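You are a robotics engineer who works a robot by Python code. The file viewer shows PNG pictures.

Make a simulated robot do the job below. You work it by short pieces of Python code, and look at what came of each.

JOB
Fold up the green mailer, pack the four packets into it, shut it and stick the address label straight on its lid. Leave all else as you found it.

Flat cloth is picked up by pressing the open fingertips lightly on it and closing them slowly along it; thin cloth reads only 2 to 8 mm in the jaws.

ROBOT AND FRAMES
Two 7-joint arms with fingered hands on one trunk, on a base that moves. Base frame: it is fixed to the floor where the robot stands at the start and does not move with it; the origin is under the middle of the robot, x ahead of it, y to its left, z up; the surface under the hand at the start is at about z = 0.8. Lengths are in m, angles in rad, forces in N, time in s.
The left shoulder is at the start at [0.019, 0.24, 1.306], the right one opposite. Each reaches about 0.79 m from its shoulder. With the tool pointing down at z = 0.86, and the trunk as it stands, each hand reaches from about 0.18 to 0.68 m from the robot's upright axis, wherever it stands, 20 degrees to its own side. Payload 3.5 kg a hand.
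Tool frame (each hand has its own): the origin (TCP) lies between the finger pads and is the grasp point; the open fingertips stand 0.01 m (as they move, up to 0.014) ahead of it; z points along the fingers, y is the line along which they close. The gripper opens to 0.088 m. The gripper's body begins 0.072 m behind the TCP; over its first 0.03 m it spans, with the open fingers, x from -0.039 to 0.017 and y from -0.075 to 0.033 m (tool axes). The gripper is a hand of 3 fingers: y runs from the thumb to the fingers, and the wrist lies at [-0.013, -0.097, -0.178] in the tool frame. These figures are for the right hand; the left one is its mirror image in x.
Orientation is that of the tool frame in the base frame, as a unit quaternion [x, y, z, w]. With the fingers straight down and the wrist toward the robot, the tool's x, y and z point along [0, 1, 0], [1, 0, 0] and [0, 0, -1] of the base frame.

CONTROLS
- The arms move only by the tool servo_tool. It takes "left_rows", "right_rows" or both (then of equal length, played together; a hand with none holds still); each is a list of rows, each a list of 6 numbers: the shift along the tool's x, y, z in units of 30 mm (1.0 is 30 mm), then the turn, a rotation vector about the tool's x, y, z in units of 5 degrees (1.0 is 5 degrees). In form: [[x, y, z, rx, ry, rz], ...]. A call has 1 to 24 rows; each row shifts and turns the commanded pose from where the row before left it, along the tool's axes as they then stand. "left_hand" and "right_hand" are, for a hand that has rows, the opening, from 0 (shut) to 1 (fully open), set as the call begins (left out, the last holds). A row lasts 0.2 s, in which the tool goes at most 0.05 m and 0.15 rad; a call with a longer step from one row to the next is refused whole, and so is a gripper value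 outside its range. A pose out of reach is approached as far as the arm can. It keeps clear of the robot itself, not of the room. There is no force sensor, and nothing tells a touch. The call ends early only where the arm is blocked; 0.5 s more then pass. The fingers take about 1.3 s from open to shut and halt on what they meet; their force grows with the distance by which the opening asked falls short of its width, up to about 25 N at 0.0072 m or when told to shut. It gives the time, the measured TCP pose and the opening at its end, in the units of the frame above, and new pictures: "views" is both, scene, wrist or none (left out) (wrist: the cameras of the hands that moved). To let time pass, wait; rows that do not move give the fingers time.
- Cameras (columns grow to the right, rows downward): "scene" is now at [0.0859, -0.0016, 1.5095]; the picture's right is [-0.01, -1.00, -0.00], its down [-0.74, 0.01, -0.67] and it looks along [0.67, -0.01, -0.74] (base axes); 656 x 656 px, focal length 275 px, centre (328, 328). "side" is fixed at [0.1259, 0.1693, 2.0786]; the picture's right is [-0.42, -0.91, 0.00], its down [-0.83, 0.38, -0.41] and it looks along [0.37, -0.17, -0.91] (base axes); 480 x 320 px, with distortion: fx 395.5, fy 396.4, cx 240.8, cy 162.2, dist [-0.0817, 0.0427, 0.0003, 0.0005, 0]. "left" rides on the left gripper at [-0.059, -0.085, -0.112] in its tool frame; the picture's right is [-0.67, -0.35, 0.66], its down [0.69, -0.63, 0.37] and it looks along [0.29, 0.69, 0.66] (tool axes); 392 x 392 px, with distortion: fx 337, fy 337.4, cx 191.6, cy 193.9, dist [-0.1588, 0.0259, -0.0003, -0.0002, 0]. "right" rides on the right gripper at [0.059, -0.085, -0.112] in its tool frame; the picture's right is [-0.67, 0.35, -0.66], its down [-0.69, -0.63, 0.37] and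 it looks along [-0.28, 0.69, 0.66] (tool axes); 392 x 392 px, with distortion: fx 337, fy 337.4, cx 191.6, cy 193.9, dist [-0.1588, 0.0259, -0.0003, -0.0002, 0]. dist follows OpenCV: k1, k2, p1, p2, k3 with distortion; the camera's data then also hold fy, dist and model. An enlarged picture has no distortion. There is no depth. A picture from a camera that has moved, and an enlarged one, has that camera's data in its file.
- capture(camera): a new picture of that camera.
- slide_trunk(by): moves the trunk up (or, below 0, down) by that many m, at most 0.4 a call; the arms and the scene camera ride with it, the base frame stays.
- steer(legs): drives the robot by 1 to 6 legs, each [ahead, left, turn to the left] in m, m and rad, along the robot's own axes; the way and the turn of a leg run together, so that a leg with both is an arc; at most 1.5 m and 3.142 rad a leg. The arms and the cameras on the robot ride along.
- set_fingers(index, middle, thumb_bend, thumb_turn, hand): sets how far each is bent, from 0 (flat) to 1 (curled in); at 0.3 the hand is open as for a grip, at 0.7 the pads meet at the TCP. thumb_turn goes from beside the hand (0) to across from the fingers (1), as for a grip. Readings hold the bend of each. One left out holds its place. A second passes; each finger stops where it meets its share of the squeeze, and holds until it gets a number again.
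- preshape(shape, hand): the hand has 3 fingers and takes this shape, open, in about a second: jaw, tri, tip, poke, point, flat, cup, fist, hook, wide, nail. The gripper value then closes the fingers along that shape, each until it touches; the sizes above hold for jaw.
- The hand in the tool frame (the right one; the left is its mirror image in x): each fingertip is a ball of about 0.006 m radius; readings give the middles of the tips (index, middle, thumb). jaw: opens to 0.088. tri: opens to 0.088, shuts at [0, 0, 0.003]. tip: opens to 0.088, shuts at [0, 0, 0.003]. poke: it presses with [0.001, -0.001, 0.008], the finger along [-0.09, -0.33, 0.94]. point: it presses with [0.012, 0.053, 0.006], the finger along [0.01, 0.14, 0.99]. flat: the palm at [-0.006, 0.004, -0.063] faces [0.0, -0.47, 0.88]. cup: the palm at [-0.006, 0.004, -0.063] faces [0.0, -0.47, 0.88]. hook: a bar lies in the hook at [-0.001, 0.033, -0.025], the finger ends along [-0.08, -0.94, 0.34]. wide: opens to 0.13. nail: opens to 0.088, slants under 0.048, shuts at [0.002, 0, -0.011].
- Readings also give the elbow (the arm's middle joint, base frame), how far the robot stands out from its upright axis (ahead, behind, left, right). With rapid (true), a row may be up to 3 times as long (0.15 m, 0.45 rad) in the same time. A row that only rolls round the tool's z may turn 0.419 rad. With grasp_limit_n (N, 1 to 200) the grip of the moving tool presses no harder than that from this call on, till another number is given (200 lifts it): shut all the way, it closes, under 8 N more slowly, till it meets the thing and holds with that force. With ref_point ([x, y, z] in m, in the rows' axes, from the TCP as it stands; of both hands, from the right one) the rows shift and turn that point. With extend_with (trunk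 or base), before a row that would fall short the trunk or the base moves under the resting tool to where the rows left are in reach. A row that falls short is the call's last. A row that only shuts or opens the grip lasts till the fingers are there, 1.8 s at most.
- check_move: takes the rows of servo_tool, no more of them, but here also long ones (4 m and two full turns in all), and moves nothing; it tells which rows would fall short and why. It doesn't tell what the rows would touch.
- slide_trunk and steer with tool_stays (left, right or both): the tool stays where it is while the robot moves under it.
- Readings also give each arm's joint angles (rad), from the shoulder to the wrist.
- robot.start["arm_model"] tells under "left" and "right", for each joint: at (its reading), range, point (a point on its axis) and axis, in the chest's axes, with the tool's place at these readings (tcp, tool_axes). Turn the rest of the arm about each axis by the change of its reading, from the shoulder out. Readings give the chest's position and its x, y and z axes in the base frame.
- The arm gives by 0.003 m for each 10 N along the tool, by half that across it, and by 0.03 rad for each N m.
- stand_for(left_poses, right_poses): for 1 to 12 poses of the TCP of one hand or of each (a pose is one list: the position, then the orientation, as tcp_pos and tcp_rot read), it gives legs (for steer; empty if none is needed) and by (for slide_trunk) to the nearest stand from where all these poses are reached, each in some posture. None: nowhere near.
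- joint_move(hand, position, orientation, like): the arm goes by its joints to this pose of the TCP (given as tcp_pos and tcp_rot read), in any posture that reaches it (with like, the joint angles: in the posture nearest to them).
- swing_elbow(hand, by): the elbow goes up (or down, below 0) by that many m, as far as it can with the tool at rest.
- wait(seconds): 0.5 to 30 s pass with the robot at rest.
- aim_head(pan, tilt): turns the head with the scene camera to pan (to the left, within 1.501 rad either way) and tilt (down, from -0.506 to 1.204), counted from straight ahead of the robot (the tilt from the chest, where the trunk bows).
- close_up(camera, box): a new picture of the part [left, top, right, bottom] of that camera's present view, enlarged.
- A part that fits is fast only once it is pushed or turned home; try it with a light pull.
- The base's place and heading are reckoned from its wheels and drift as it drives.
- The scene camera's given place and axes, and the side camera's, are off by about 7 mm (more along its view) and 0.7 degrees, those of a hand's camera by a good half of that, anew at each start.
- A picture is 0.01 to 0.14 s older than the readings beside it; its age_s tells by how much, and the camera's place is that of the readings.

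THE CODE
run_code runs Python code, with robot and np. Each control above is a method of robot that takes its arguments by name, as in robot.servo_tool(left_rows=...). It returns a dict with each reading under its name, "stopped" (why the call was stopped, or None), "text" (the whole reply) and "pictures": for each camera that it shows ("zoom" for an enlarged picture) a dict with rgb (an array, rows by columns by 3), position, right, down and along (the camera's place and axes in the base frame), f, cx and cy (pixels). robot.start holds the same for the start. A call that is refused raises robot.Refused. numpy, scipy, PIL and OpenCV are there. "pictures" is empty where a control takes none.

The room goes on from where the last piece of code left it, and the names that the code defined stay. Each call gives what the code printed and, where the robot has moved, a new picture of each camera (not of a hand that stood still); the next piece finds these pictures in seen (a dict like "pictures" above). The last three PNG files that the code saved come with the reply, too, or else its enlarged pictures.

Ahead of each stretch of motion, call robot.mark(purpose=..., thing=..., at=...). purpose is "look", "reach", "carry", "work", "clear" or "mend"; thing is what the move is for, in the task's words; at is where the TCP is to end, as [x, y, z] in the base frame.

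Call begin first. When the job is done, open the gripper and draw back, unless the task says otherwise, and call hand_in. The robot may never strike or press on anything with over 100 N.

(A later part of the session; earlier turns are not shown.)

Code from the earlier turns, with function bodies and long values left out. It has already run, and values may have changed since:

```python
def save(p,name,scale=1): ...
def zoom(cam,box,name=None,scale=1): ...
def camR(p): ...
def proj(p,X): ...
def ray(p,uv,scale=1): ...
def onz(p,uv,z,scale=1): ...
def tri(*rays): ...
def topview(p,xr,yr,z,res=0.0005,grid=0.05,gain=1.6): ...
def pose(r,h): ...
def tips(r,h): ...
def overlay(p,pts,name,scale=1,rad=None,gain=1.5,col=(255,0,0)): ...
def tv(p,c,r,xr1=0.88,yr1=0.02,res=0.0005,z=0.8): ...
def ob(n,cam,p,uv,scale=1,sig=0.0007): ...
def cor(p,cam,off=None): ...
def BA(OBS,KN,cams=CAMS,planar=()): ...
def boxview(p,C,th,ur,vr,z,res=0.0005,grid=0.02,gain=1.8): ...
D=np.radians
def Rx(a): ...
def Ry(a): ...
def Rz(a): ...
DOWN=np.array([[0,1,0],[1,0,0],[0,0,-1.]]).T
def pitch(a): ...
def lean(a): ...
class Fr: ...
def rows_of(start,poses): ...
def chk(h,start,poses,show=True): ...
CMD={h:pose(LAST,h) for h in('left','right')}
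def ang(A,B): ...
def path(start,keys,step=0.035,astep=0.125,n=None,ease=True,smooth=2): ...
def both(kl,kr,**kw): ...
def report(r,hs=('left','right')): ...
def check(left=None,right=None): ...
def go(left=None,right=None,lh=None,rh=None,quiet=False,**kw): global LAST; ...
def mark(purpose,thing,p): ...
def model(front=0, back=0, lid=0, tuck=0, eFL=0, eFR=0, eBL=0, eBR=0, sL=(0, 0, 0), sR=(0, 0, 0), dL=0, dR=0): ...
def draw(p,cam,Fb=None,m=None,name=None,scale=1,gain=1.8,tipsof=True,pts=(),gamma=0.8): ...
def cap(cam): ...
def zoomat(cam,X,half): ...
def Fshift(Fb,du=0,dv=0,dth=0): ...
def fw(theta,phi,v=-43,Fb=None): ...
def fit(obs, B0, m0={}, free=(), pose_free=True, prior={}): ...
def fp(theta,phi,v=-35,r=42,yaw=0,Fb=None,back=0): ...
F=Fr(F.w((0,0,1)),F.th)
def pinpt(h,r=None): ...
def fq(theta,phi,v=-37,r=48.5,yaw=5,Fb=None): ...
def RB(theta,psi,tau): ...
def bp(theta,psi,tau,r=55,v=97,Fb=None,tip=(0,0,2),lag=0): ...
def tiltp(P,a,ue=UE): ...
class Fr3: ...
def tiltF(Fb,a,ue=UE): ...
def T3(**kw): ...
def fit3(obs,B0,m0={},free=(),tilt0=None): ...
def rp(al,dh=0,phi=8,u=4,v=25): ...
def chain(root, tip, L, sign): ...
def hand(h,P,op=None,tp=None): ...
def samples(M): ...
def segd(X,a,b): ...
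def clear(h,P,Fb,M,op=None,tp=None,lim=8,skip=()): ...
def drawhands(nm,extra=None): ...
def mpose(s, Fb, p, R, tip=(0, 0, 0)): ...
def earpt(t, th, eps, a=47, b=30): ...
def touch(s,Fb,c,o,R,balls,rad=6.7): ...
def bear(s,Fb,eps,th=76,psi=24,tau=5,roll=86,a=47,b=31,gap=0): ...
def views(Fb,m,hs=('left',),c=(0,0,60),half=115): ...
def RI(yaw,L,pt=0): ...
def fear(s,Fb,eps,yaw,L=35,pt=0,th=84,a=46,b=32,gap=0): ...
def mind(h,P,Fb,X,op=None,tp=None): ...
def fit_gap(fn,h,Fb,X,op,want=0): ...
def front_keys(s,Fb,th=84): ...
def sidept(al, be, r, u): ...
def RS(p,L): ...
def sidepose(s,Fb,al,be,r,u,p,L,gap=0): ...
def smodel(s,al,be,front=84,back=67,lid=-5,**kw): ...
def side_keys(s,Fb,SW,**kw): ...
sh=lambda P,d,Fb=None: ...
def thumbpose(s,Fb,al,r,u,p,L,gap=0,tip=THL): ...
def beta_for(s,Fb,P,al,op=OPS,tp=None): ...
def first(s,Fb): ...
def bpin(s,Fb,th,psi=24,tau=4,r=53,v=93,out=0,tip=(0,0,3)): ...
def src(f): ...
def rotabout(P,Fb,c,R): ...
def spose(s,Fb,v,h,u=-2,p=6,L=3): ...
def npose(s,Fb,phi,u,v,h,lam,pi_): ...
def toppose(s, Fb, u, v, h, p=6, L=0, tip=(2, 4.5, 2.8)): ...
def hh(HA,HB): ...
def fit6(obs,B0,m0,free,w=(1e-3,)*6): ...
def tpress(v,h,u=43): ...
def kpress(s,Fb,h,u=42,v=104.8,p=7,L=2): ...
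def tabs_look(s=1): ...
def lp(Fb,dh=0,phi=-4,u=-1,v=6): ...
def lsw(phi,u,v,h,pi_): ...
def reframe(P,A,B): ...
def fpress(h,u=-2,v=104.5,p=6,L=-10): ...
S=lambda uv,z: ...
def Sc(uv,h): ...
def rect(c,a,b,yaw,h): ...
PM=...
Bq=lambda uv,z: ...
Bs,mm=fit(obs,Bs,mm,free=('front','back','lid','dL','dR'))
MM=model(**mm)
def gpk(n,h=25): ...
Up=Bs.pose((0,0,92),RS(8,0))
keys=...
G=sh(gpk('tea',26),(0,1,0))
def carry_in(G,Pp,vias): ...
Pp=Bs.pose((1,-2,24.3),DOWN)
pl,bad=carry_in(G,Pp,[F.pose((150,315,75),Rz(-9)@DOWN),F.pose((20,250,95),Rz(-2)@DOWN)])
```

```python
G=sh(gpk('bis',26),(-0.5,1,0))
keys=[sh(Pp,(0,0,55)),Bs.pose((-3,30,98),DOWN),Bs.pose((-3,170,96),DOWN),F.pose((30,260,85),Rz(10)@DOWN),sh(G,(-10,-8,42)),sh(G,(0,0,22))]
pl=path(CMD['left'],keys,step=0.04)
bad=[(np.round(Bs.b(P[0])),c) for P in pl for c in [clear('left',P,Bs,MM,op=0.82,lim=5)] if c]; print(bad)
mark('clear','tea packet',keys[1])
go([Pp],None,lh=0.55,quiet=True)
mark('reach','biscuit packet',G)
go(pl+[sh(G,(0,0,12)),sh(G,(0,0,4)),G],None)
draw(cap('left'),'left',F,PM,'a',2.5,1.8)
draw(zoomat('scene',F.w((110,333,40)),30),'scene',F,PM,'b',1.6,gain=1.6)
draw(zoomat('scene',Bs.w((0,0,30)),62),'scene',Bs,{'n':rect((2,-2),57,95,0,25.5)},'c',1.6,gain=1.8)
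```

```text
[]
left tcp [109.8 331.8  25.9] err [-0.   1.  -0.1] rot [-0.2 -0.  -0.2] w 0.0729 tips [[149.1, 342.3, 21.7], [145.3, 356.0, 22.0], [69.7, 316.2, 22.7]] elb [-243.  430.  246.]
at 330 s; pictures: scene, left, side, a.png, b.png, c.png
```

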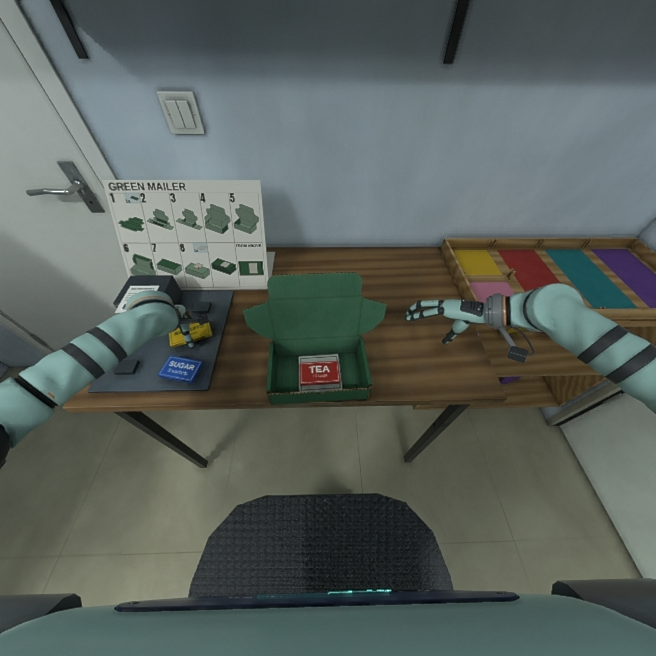

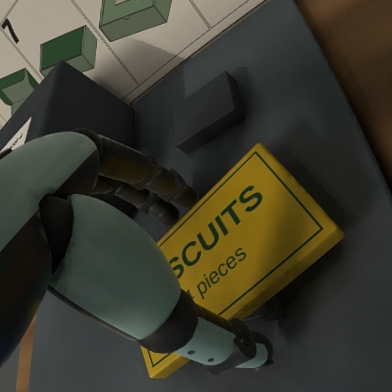

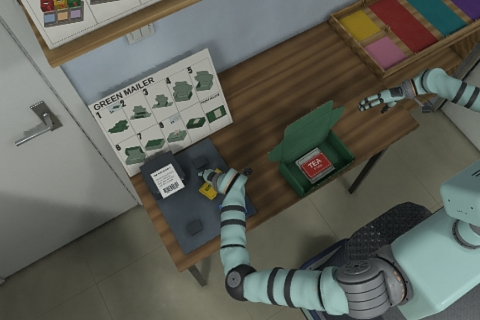

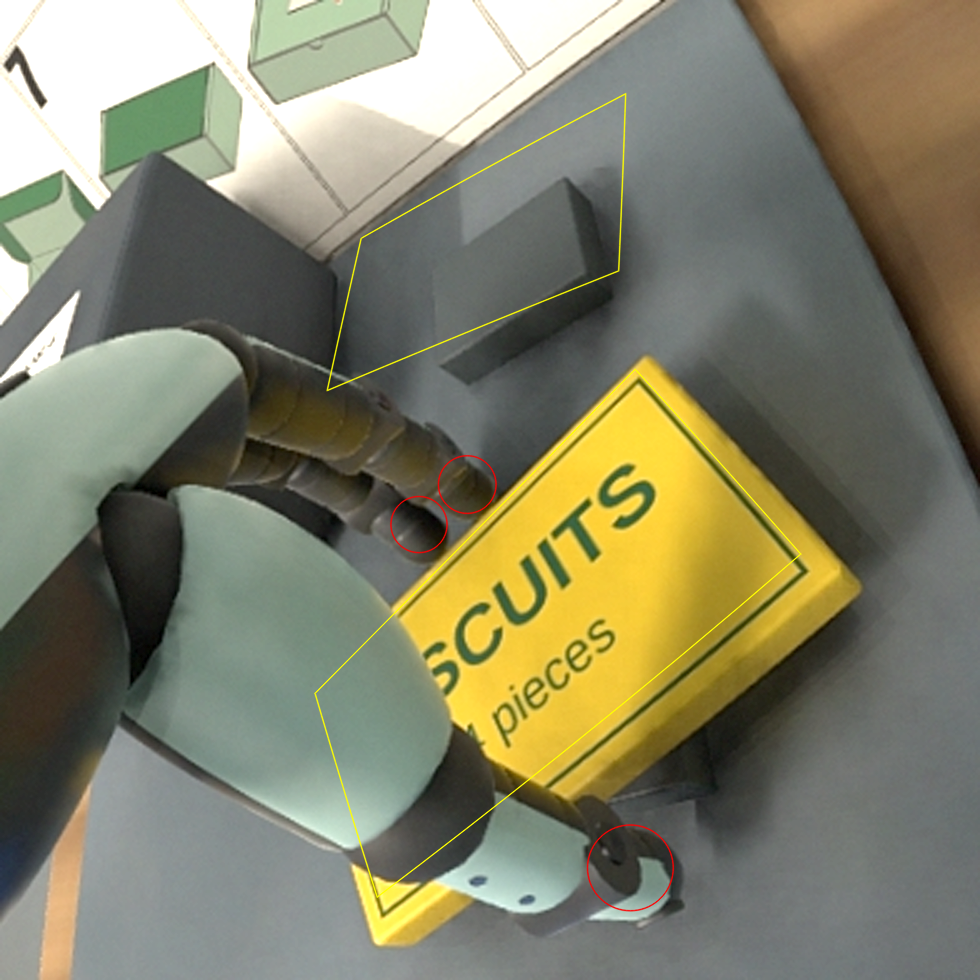

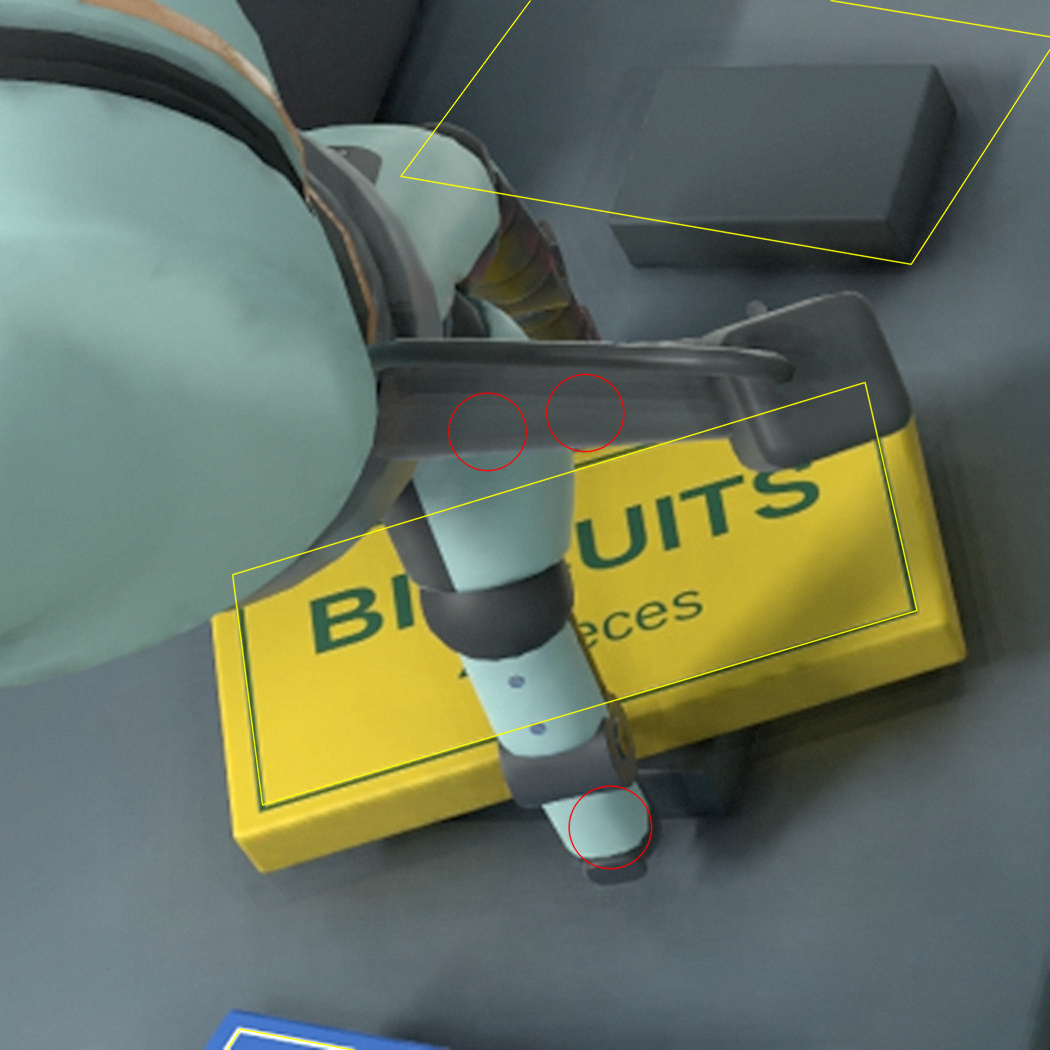

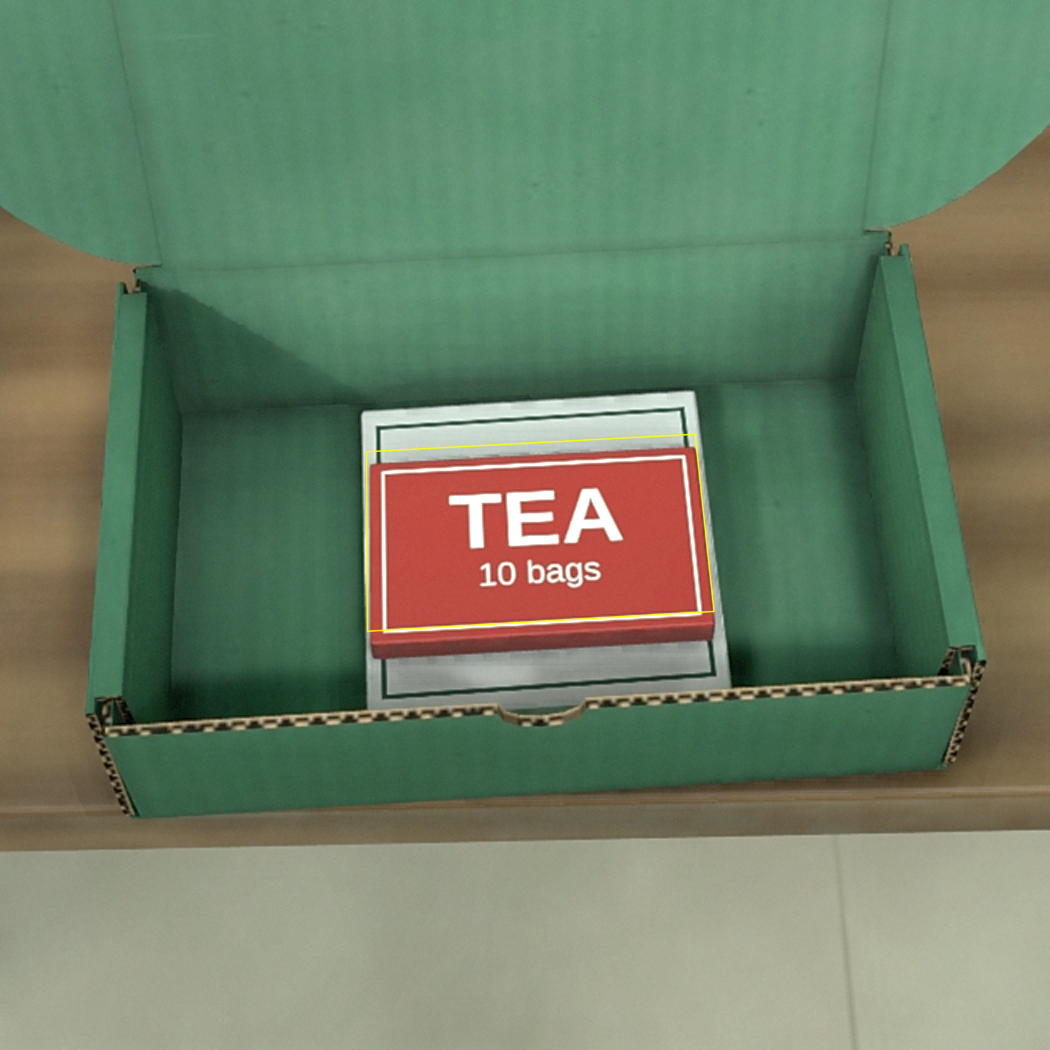

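```python
r=go([G],None,lh=0.0,grasp_limit_n=8)
assert 0.045<r['left_gripper_width']<0.06
Pp=Bs.pose((1.5,-2,35.7),DOWN)
pl,bad=carry_in(G,Pp,[F.pose((75,305,70),Rz(16)@DOWN),F.pose((10,245,95),Rz(7)@DOWN)])
print(len(pl),bad)
if not bad:
    mark('carry','biscuit packet into the mailer',Pp); go(pl,None)
    draw(cap('left'),'left',None,None,'a',2.5,2.5)
    draw(zoomat('right',Bs.w((0,0,40)),70),'right',None,None,'c',2.5,2.5)
```

```text
left tcp [109.8 331.8  26. ] err [-0.  1.  0.] rot [-0.2 -0.  -0.2] w 0.0551 tips [[139.7, 338.4, 22.3], [135.4, 352.0, 23.4], [75.2, 318.5, 23.1]] elb [-243.  430.  246.]
16 []
left tcp [-11.5  -9.7  37.7] err [ 0.6 -2.4  2. ] rot [-0.2  0.   0.2] w 0.0497 tips [[18.8, -13.8, 35.3], [17.3, 0.4, 34.8], [-45.3, -11.2, 35.8]] elb [-192.  275.  194.]
at 339 s; pictures: scene, left, side, a.png, c.png
```

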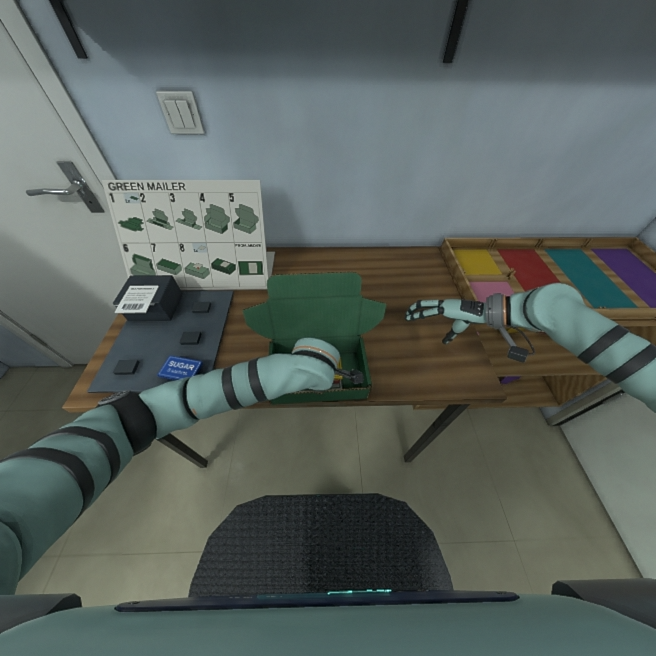

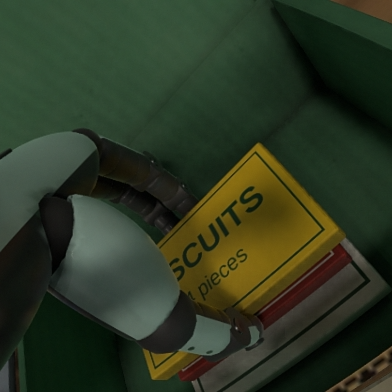

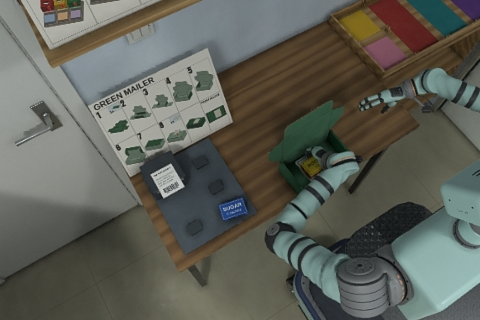

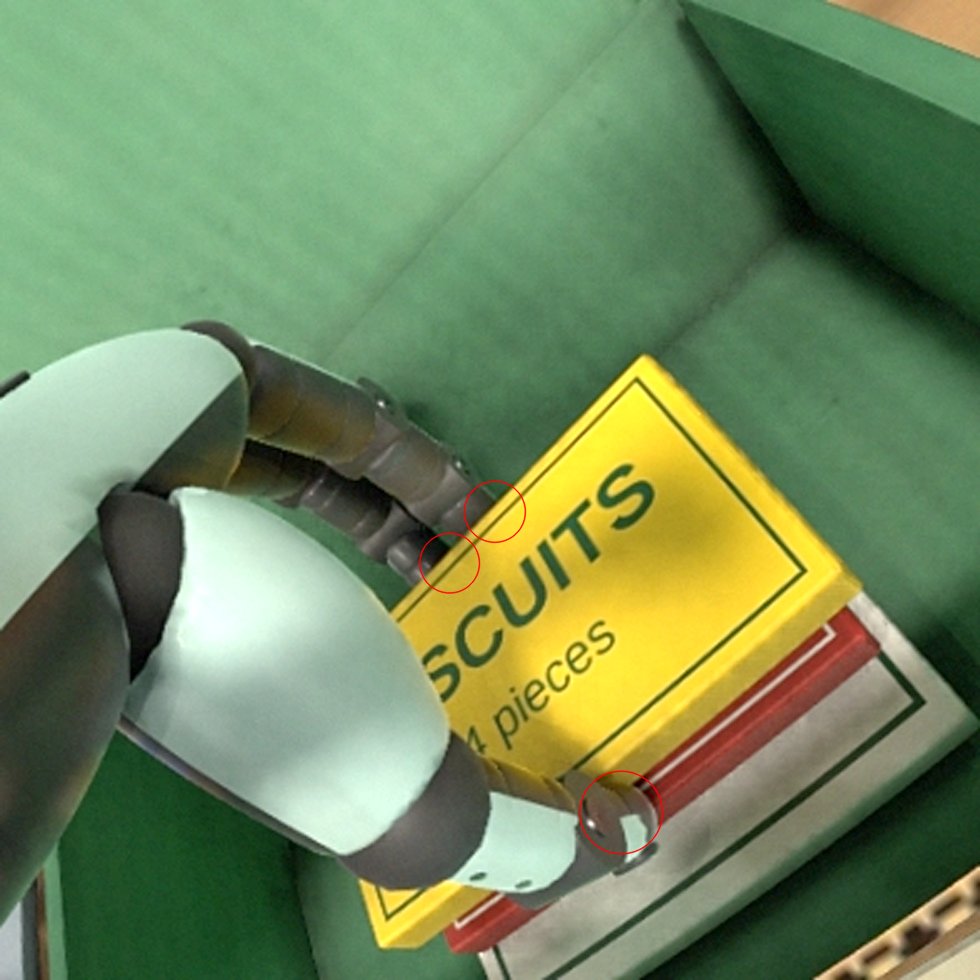

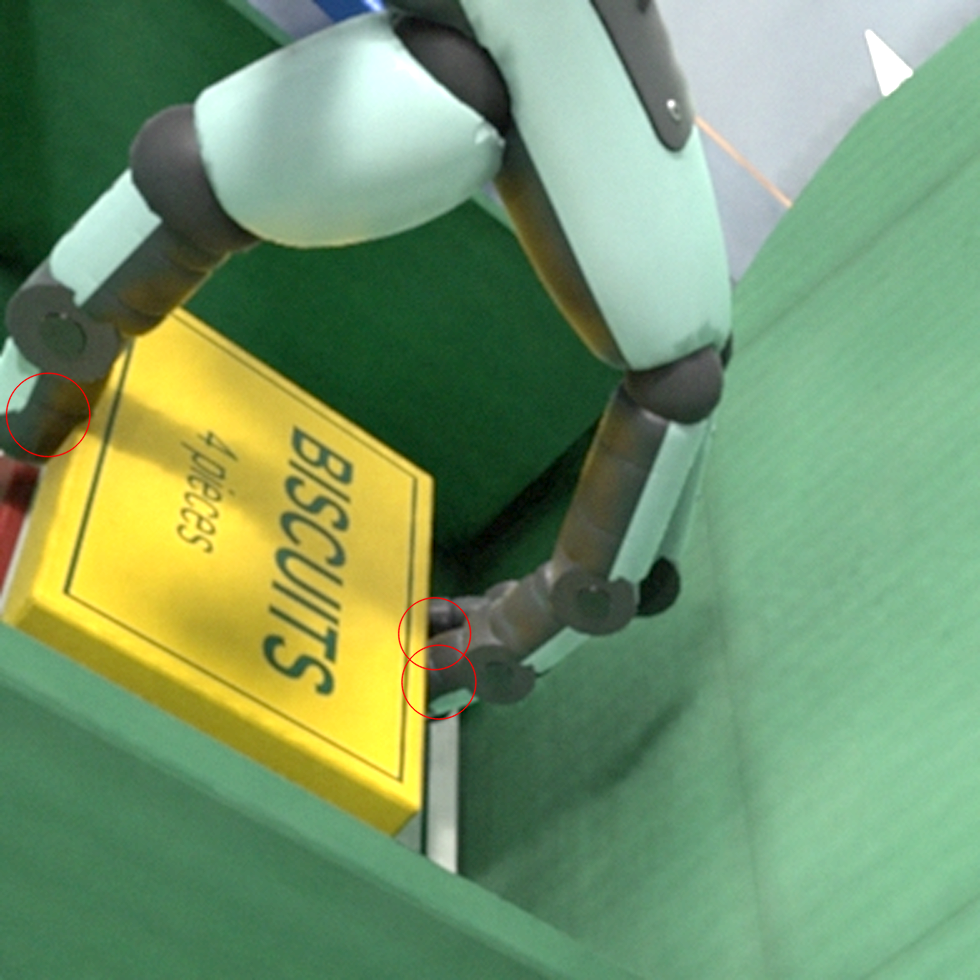

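```python
G=sh(gpk('sug',26),(-1,0.5,0))
Pp=sh(Pp,(0,0,-1.5))
keys=[sh(Pp,(0,0,45)),Bs.pose((-3,30,98),DOWN),Bs.pose((-3,160,95),DOWN),F.pose((-5,270,72),Rz(-8)@DOWN),sh(G,(0,0,22))]
pl=path(Pp,keys,step=0.04)
bad=[(np.round(Bs.b(P[0])),c) for P in pl for c in [clear('left',P,Bs,MM,op=0.82,lim=5)] if c]; print(bad)
mark('clear','biscuit packet',keys[1])
go([Pp],None,lh=0.55,quiet=True)
mark('reach','sugar packet',G)
go(pl+[sh(G,(0,0,12)),sh(G,(0,0,4)),G],None)
draw(cap('left'),'left',F,PM,'a',2.5,1.8)
draw(zoomat('scene',Bs.w((0,0,30)),62),'scene',Bs,{'n':rect((1,-3),54,98,0,37)},'b',1.6,gain=1.8)
draw(zoomat('right',Bs.w((0,0,40)),70),'right',Bs,{'n':rect((1,-3),54,98,0,37)},'c',2.5,2.5)
```

```text
[]
left tcp [ -1.7 320.9  24.7] err [-1.5 -1.2 -1.3] rot [-0.1 -0.1  0. ] w 0.0712 tips [[38.5, 307.0, 21.2], [41.5, 322.0, 22.4], [-44.2, 330.1, 22.4]] elb [-323.  497.  296.]
at 350 s; pictures: scene, left, side, a.png, b.png, c.png
```

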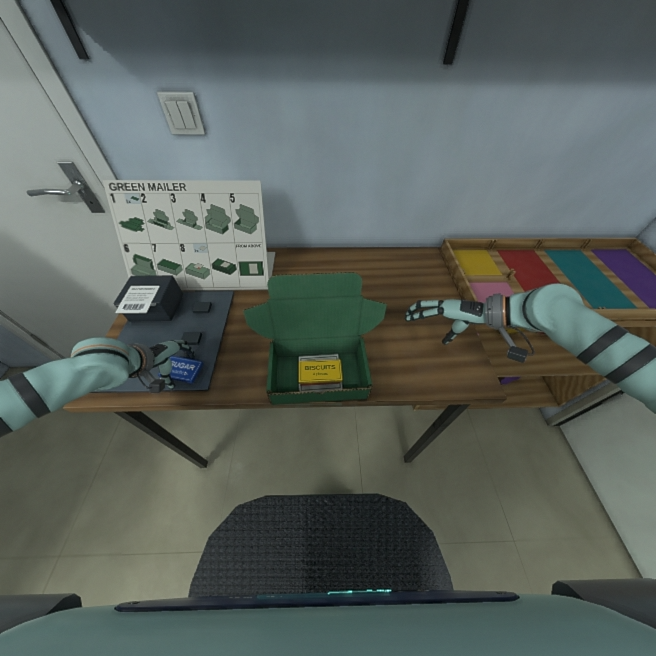

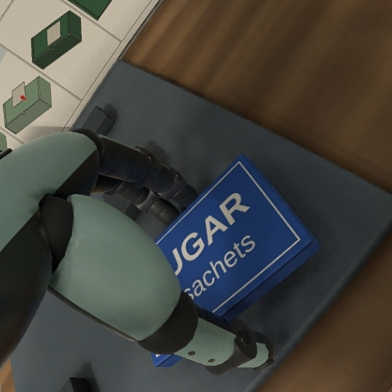

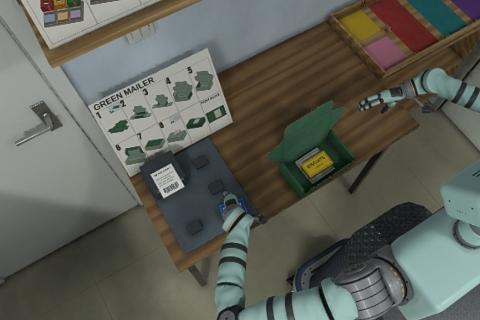

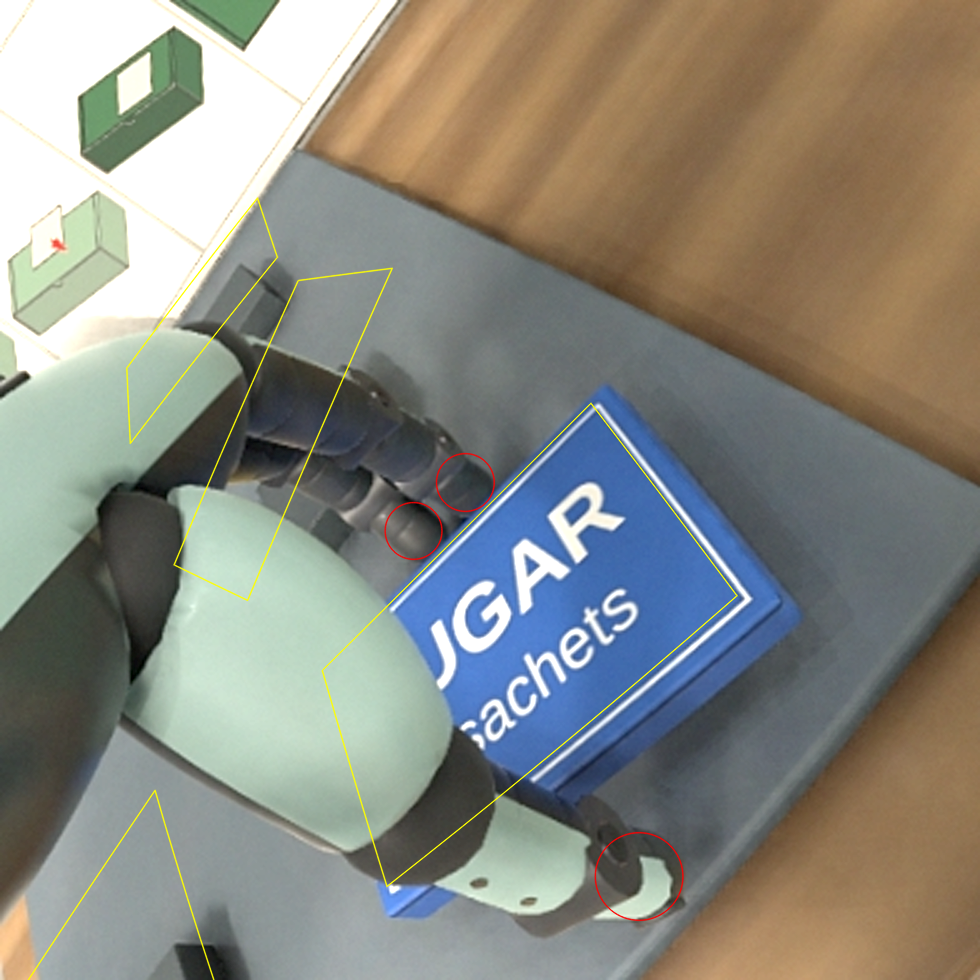

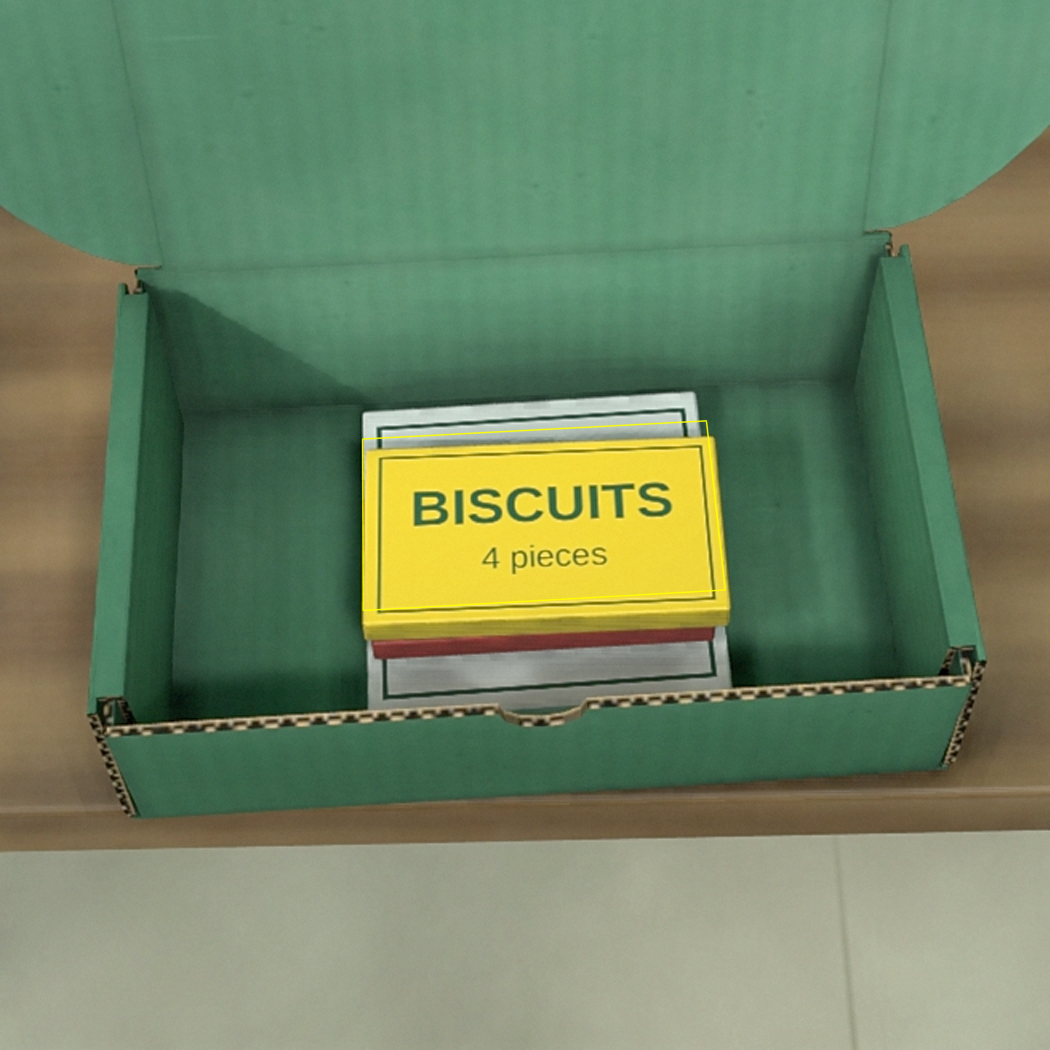

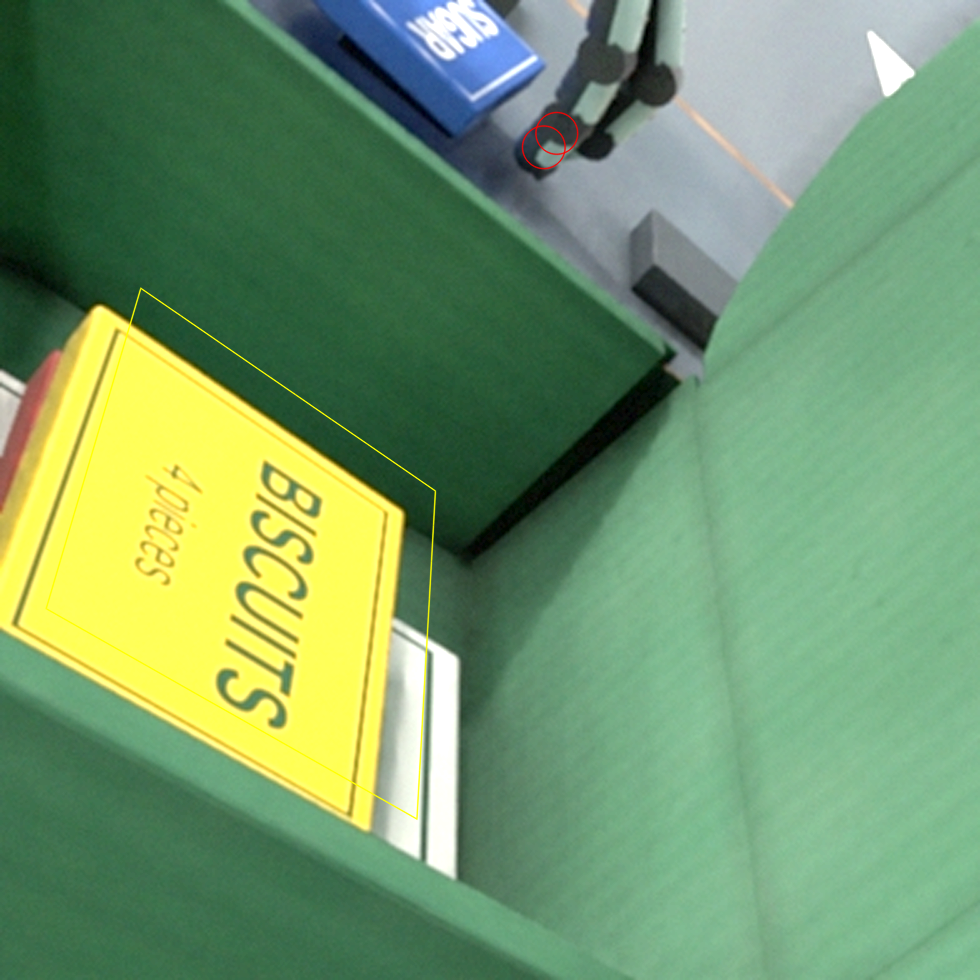

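```python
r=go([G],None,lh=0.0,grasp_limit_n=8)
assert 0.045<r['left_gripper_width']<0.06
Pp=Bs.pose((0.5,-2,43.2),DOWN)
keys=[sh(G,(0,0,22)),F.pose((-8,265,78),Rz(-8)@DOWN),Bs.pose((-2,175,98),DOWN),Bs.pose((-1,20,97),DOWN),sh(Pp,(0,0,35)),sh(Pp,(0,0,12))]
pl=path(CMD['left'],keys,step=0.036)+[sh(Pp,(0,0,5)),Pp]
mark('carry','sugar packet into the mailer',Pp); go(pl,None)
draw(cap('left'),'left',None,None,'a',2.5,2.5)
draw(zoomat('right',Bs.w((0,0,40)),70),'right',None,None,'c',2.5,2.5)
```

```text
left tcp [ -1.9 321.   24.2] err [-1.6 -1.1 -1.8] rot [-0.1 -0.1  0. ] w 0.0516 tips [[28.4, 308.9, 21.7], [31.4, 323.6, 20.8], [-33.1, 328.4, 21.6]] elb [-323.  497.  296.]
left tcp [-14.9  -9.9  45.1] err [-1.9 -2.5  1.9] rot [-0.2 -0.2 -0. ] w 0.05 tips [[17.5, -13.8, 42.6], [15.3, 0.4, 42.6], [-47.0, -10.8, 42.4]] elb [-191.  277.  201.]
at 360 s; pictures: scene, left, side, a.png, c.png
```

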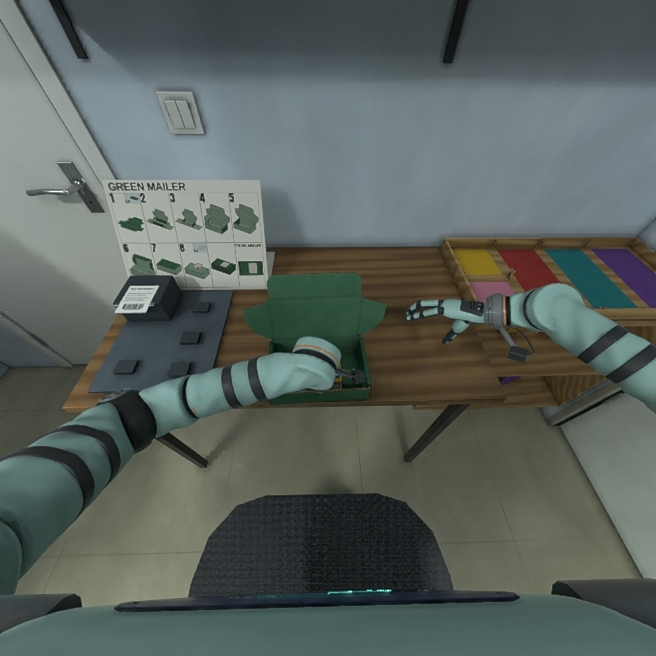

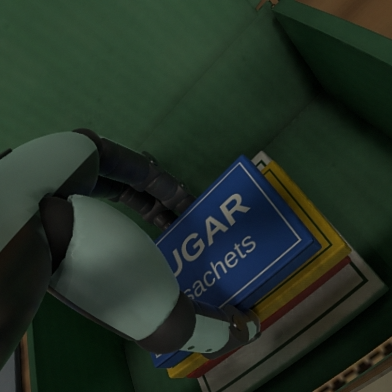

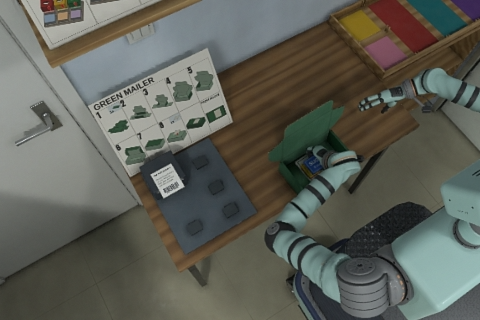

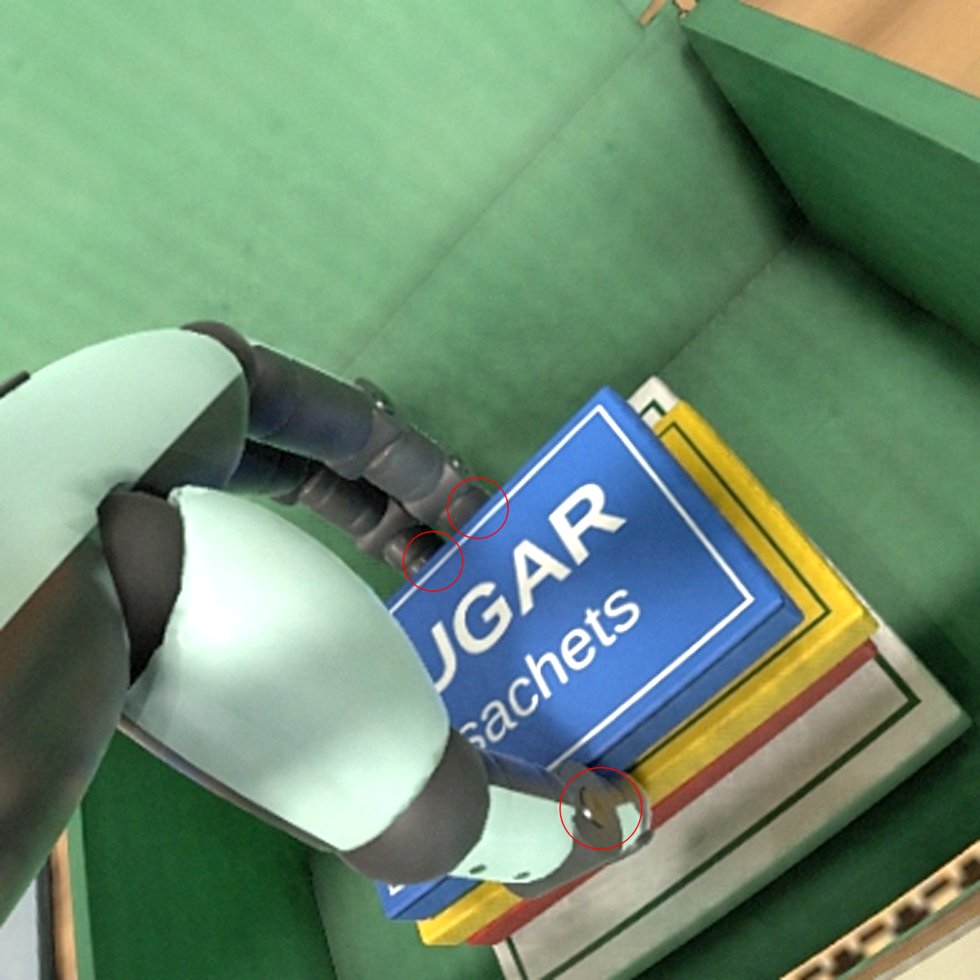

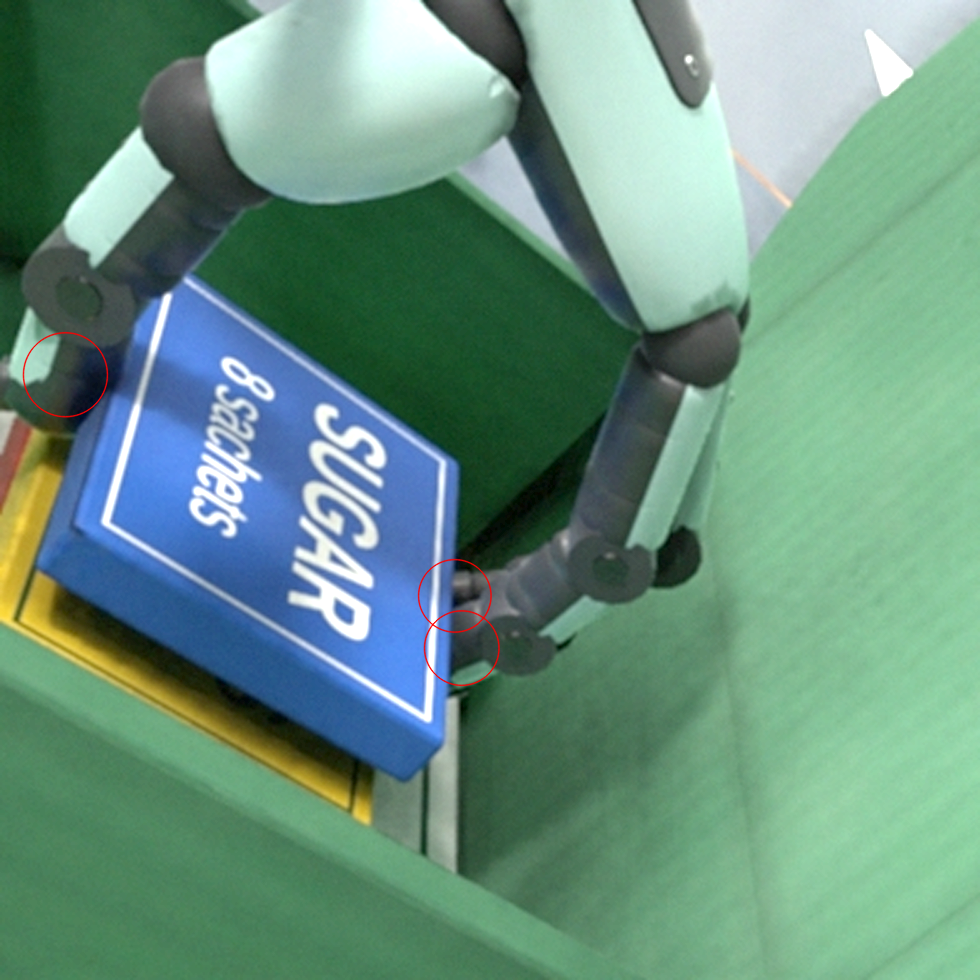

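```python
def LH(back): return np.array([64+65*np.cos(D(back)),0,0.8+65*np.sin(D(back))])
def es(al): return np.array([-np.cos(D(al)),0,np.sin(D(al))])
def nin(al): return np.array([-np.sin(D(al)),0,-np.cos(D(al))])
def tkpt(al,ph,r,v=0,back=84.5,out=0): return LH(back)+124*es(al)+r*es(al-ph)+[0,v,0]-out*nin(al-ph)
def tkpinch(al,ph,p,r=41,v=15,gam=0): return Bs.pose(tkpt(al,ph,r,v),pitch(p)@lean(-gam)@DOWN,(0,0,3))
def mdl(al,ph=0,dl=0,dr=0,back=84.5,front=84.5): return model(**dict(mm,back=back,front=front,lid=180-back-al,tuck=ph,dL=dl,dR=dr))
for gam in (0,15):
    T0=tkpinch(96,0,0,gam=gam)
    keys=[sh(Pp,(-2,0,60)),Bs.pose((5,10,225),pitch(12)@lean(-gam)@DOWN),Bs.pose((45,15,268),pitch(14)@lean(-gam)@DOWN),sh(T0,(-3,0,26)),T0]
    arc=[tkpinch(96,ph,p,gam=gam) for ph,p in ((20,17),(40,34),(60,51),(80,68),(100,84))]
    check(keys+arc,None)
for P in path(Pp,keys,step=0.04): print(np.round(Bs.b(P[0])),clear('left',P,Bs,MM,op=0.82,lim=8))
for (ph,p),P in zip(((20,17),(40,34),(60,51),(80,68),(100,84)),arc): print(ph,np.round(Bs.b(P[0])),clear('left',P,Bs,mdl(96,ph),op=0,lim=3))
```

```text
CHECK: every row is in reach
CHECK: every row is in reach
[-0. -2. 62.] []
[ -1.  -2. 101.] []
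[  0.   2. 139.] []
[  2.   5. 177.] []
[  4.   9. 215.] []
[ 25.  12. 246.] []
[ 49.  15. 267.] []
[ 69.  16. 262.] []
[ 85.  16. 252.] []
[ 87.  16. 232.] []
20 [ 72.  16. 231.] [(-3, 'th2', 'tuck'), (-2, 'idx2', 'tuck'), (-2, 'mid2', 'tuck')]
40 [ 59.  16. 225.] [(-3, 'th2', 'tuck'), (-2, 'idx2', 'tuck'), (-2, 'mid2', 'tuck')]
60 [ 48.  16. 215.] [(-3, 'mid2', 'tuck'), (-3, 'th2', 'tuck'), (-2, 'idx2', 'tuck')]
80 [ 41.  16. 201.] [(-3, 'mid2', 'tuck'), (-3, 'th2', 'tuck'), (-2, 'idx2', 'tuck'), (3, 'th1', 'tuck')]
100 [ 39.  16. 186.] [(-3, 'mid2', 'tuck'), (-3, 'th2', 'tuck'), (-2, 'idx2', 'tuck'), (1, 'th1', 'tuck')]
at 362 s; pictures: scene, side
```

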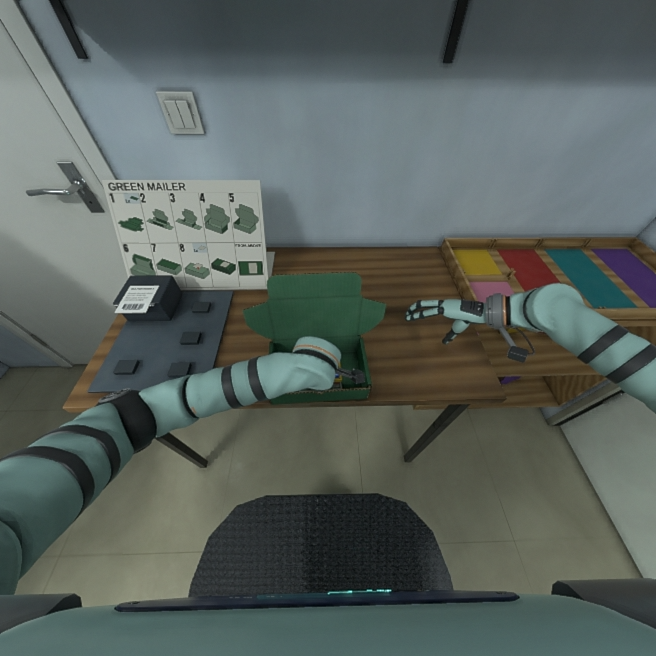

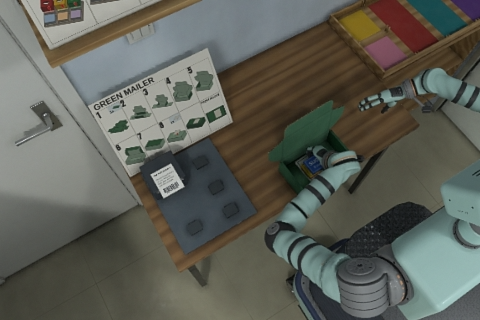

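```python
Pp=sh(Pp,(0.5,0,-3))
go([Pp],None,quiet=True)
mark('clear','sugar packet',sh(Pp,(0,0,60)))
go([Pp],None,lh=0.52,quiet=True)
T0=tkpinch(96,0,0,r=40,v=10)
keys=[sh(Pp,(-2,0,60)),Bs.pose((5,6,222),pitch(11)@DOWN),Bs.pose((45,10,266),pitch(13)@DOWN),sh(T0,(-4,0,26)),T0]
mark('reach','tuck flap of the lid',T0)
go(path(CMD['left'],keys,step=0.04),None)
draw(cap('left'),'left',Bs,MM,'a',2.5,1.8)
draw(zoomat('scene',Bs.w((20,0,110)),100),'scene',Bs,MM,'b',1.6,gain=1.8)
draw(cap('right'),'right',Bs,MM,'c',2.5,2)
```

```text
left tcp [ 74.    9.8 231.1] err [ 0.7  1.5 -0.5] rot [-0.1 -0.2  0.1] w 0.0689 tips [[114.1, 6.6, 228.1], [113.8, 21.3, 227.5], [32.6, 7.8, 227.6]] elb [-135.  245.  267.]
at 374 s; pictures: scene, left, side, a.png, b.png, c.png
```

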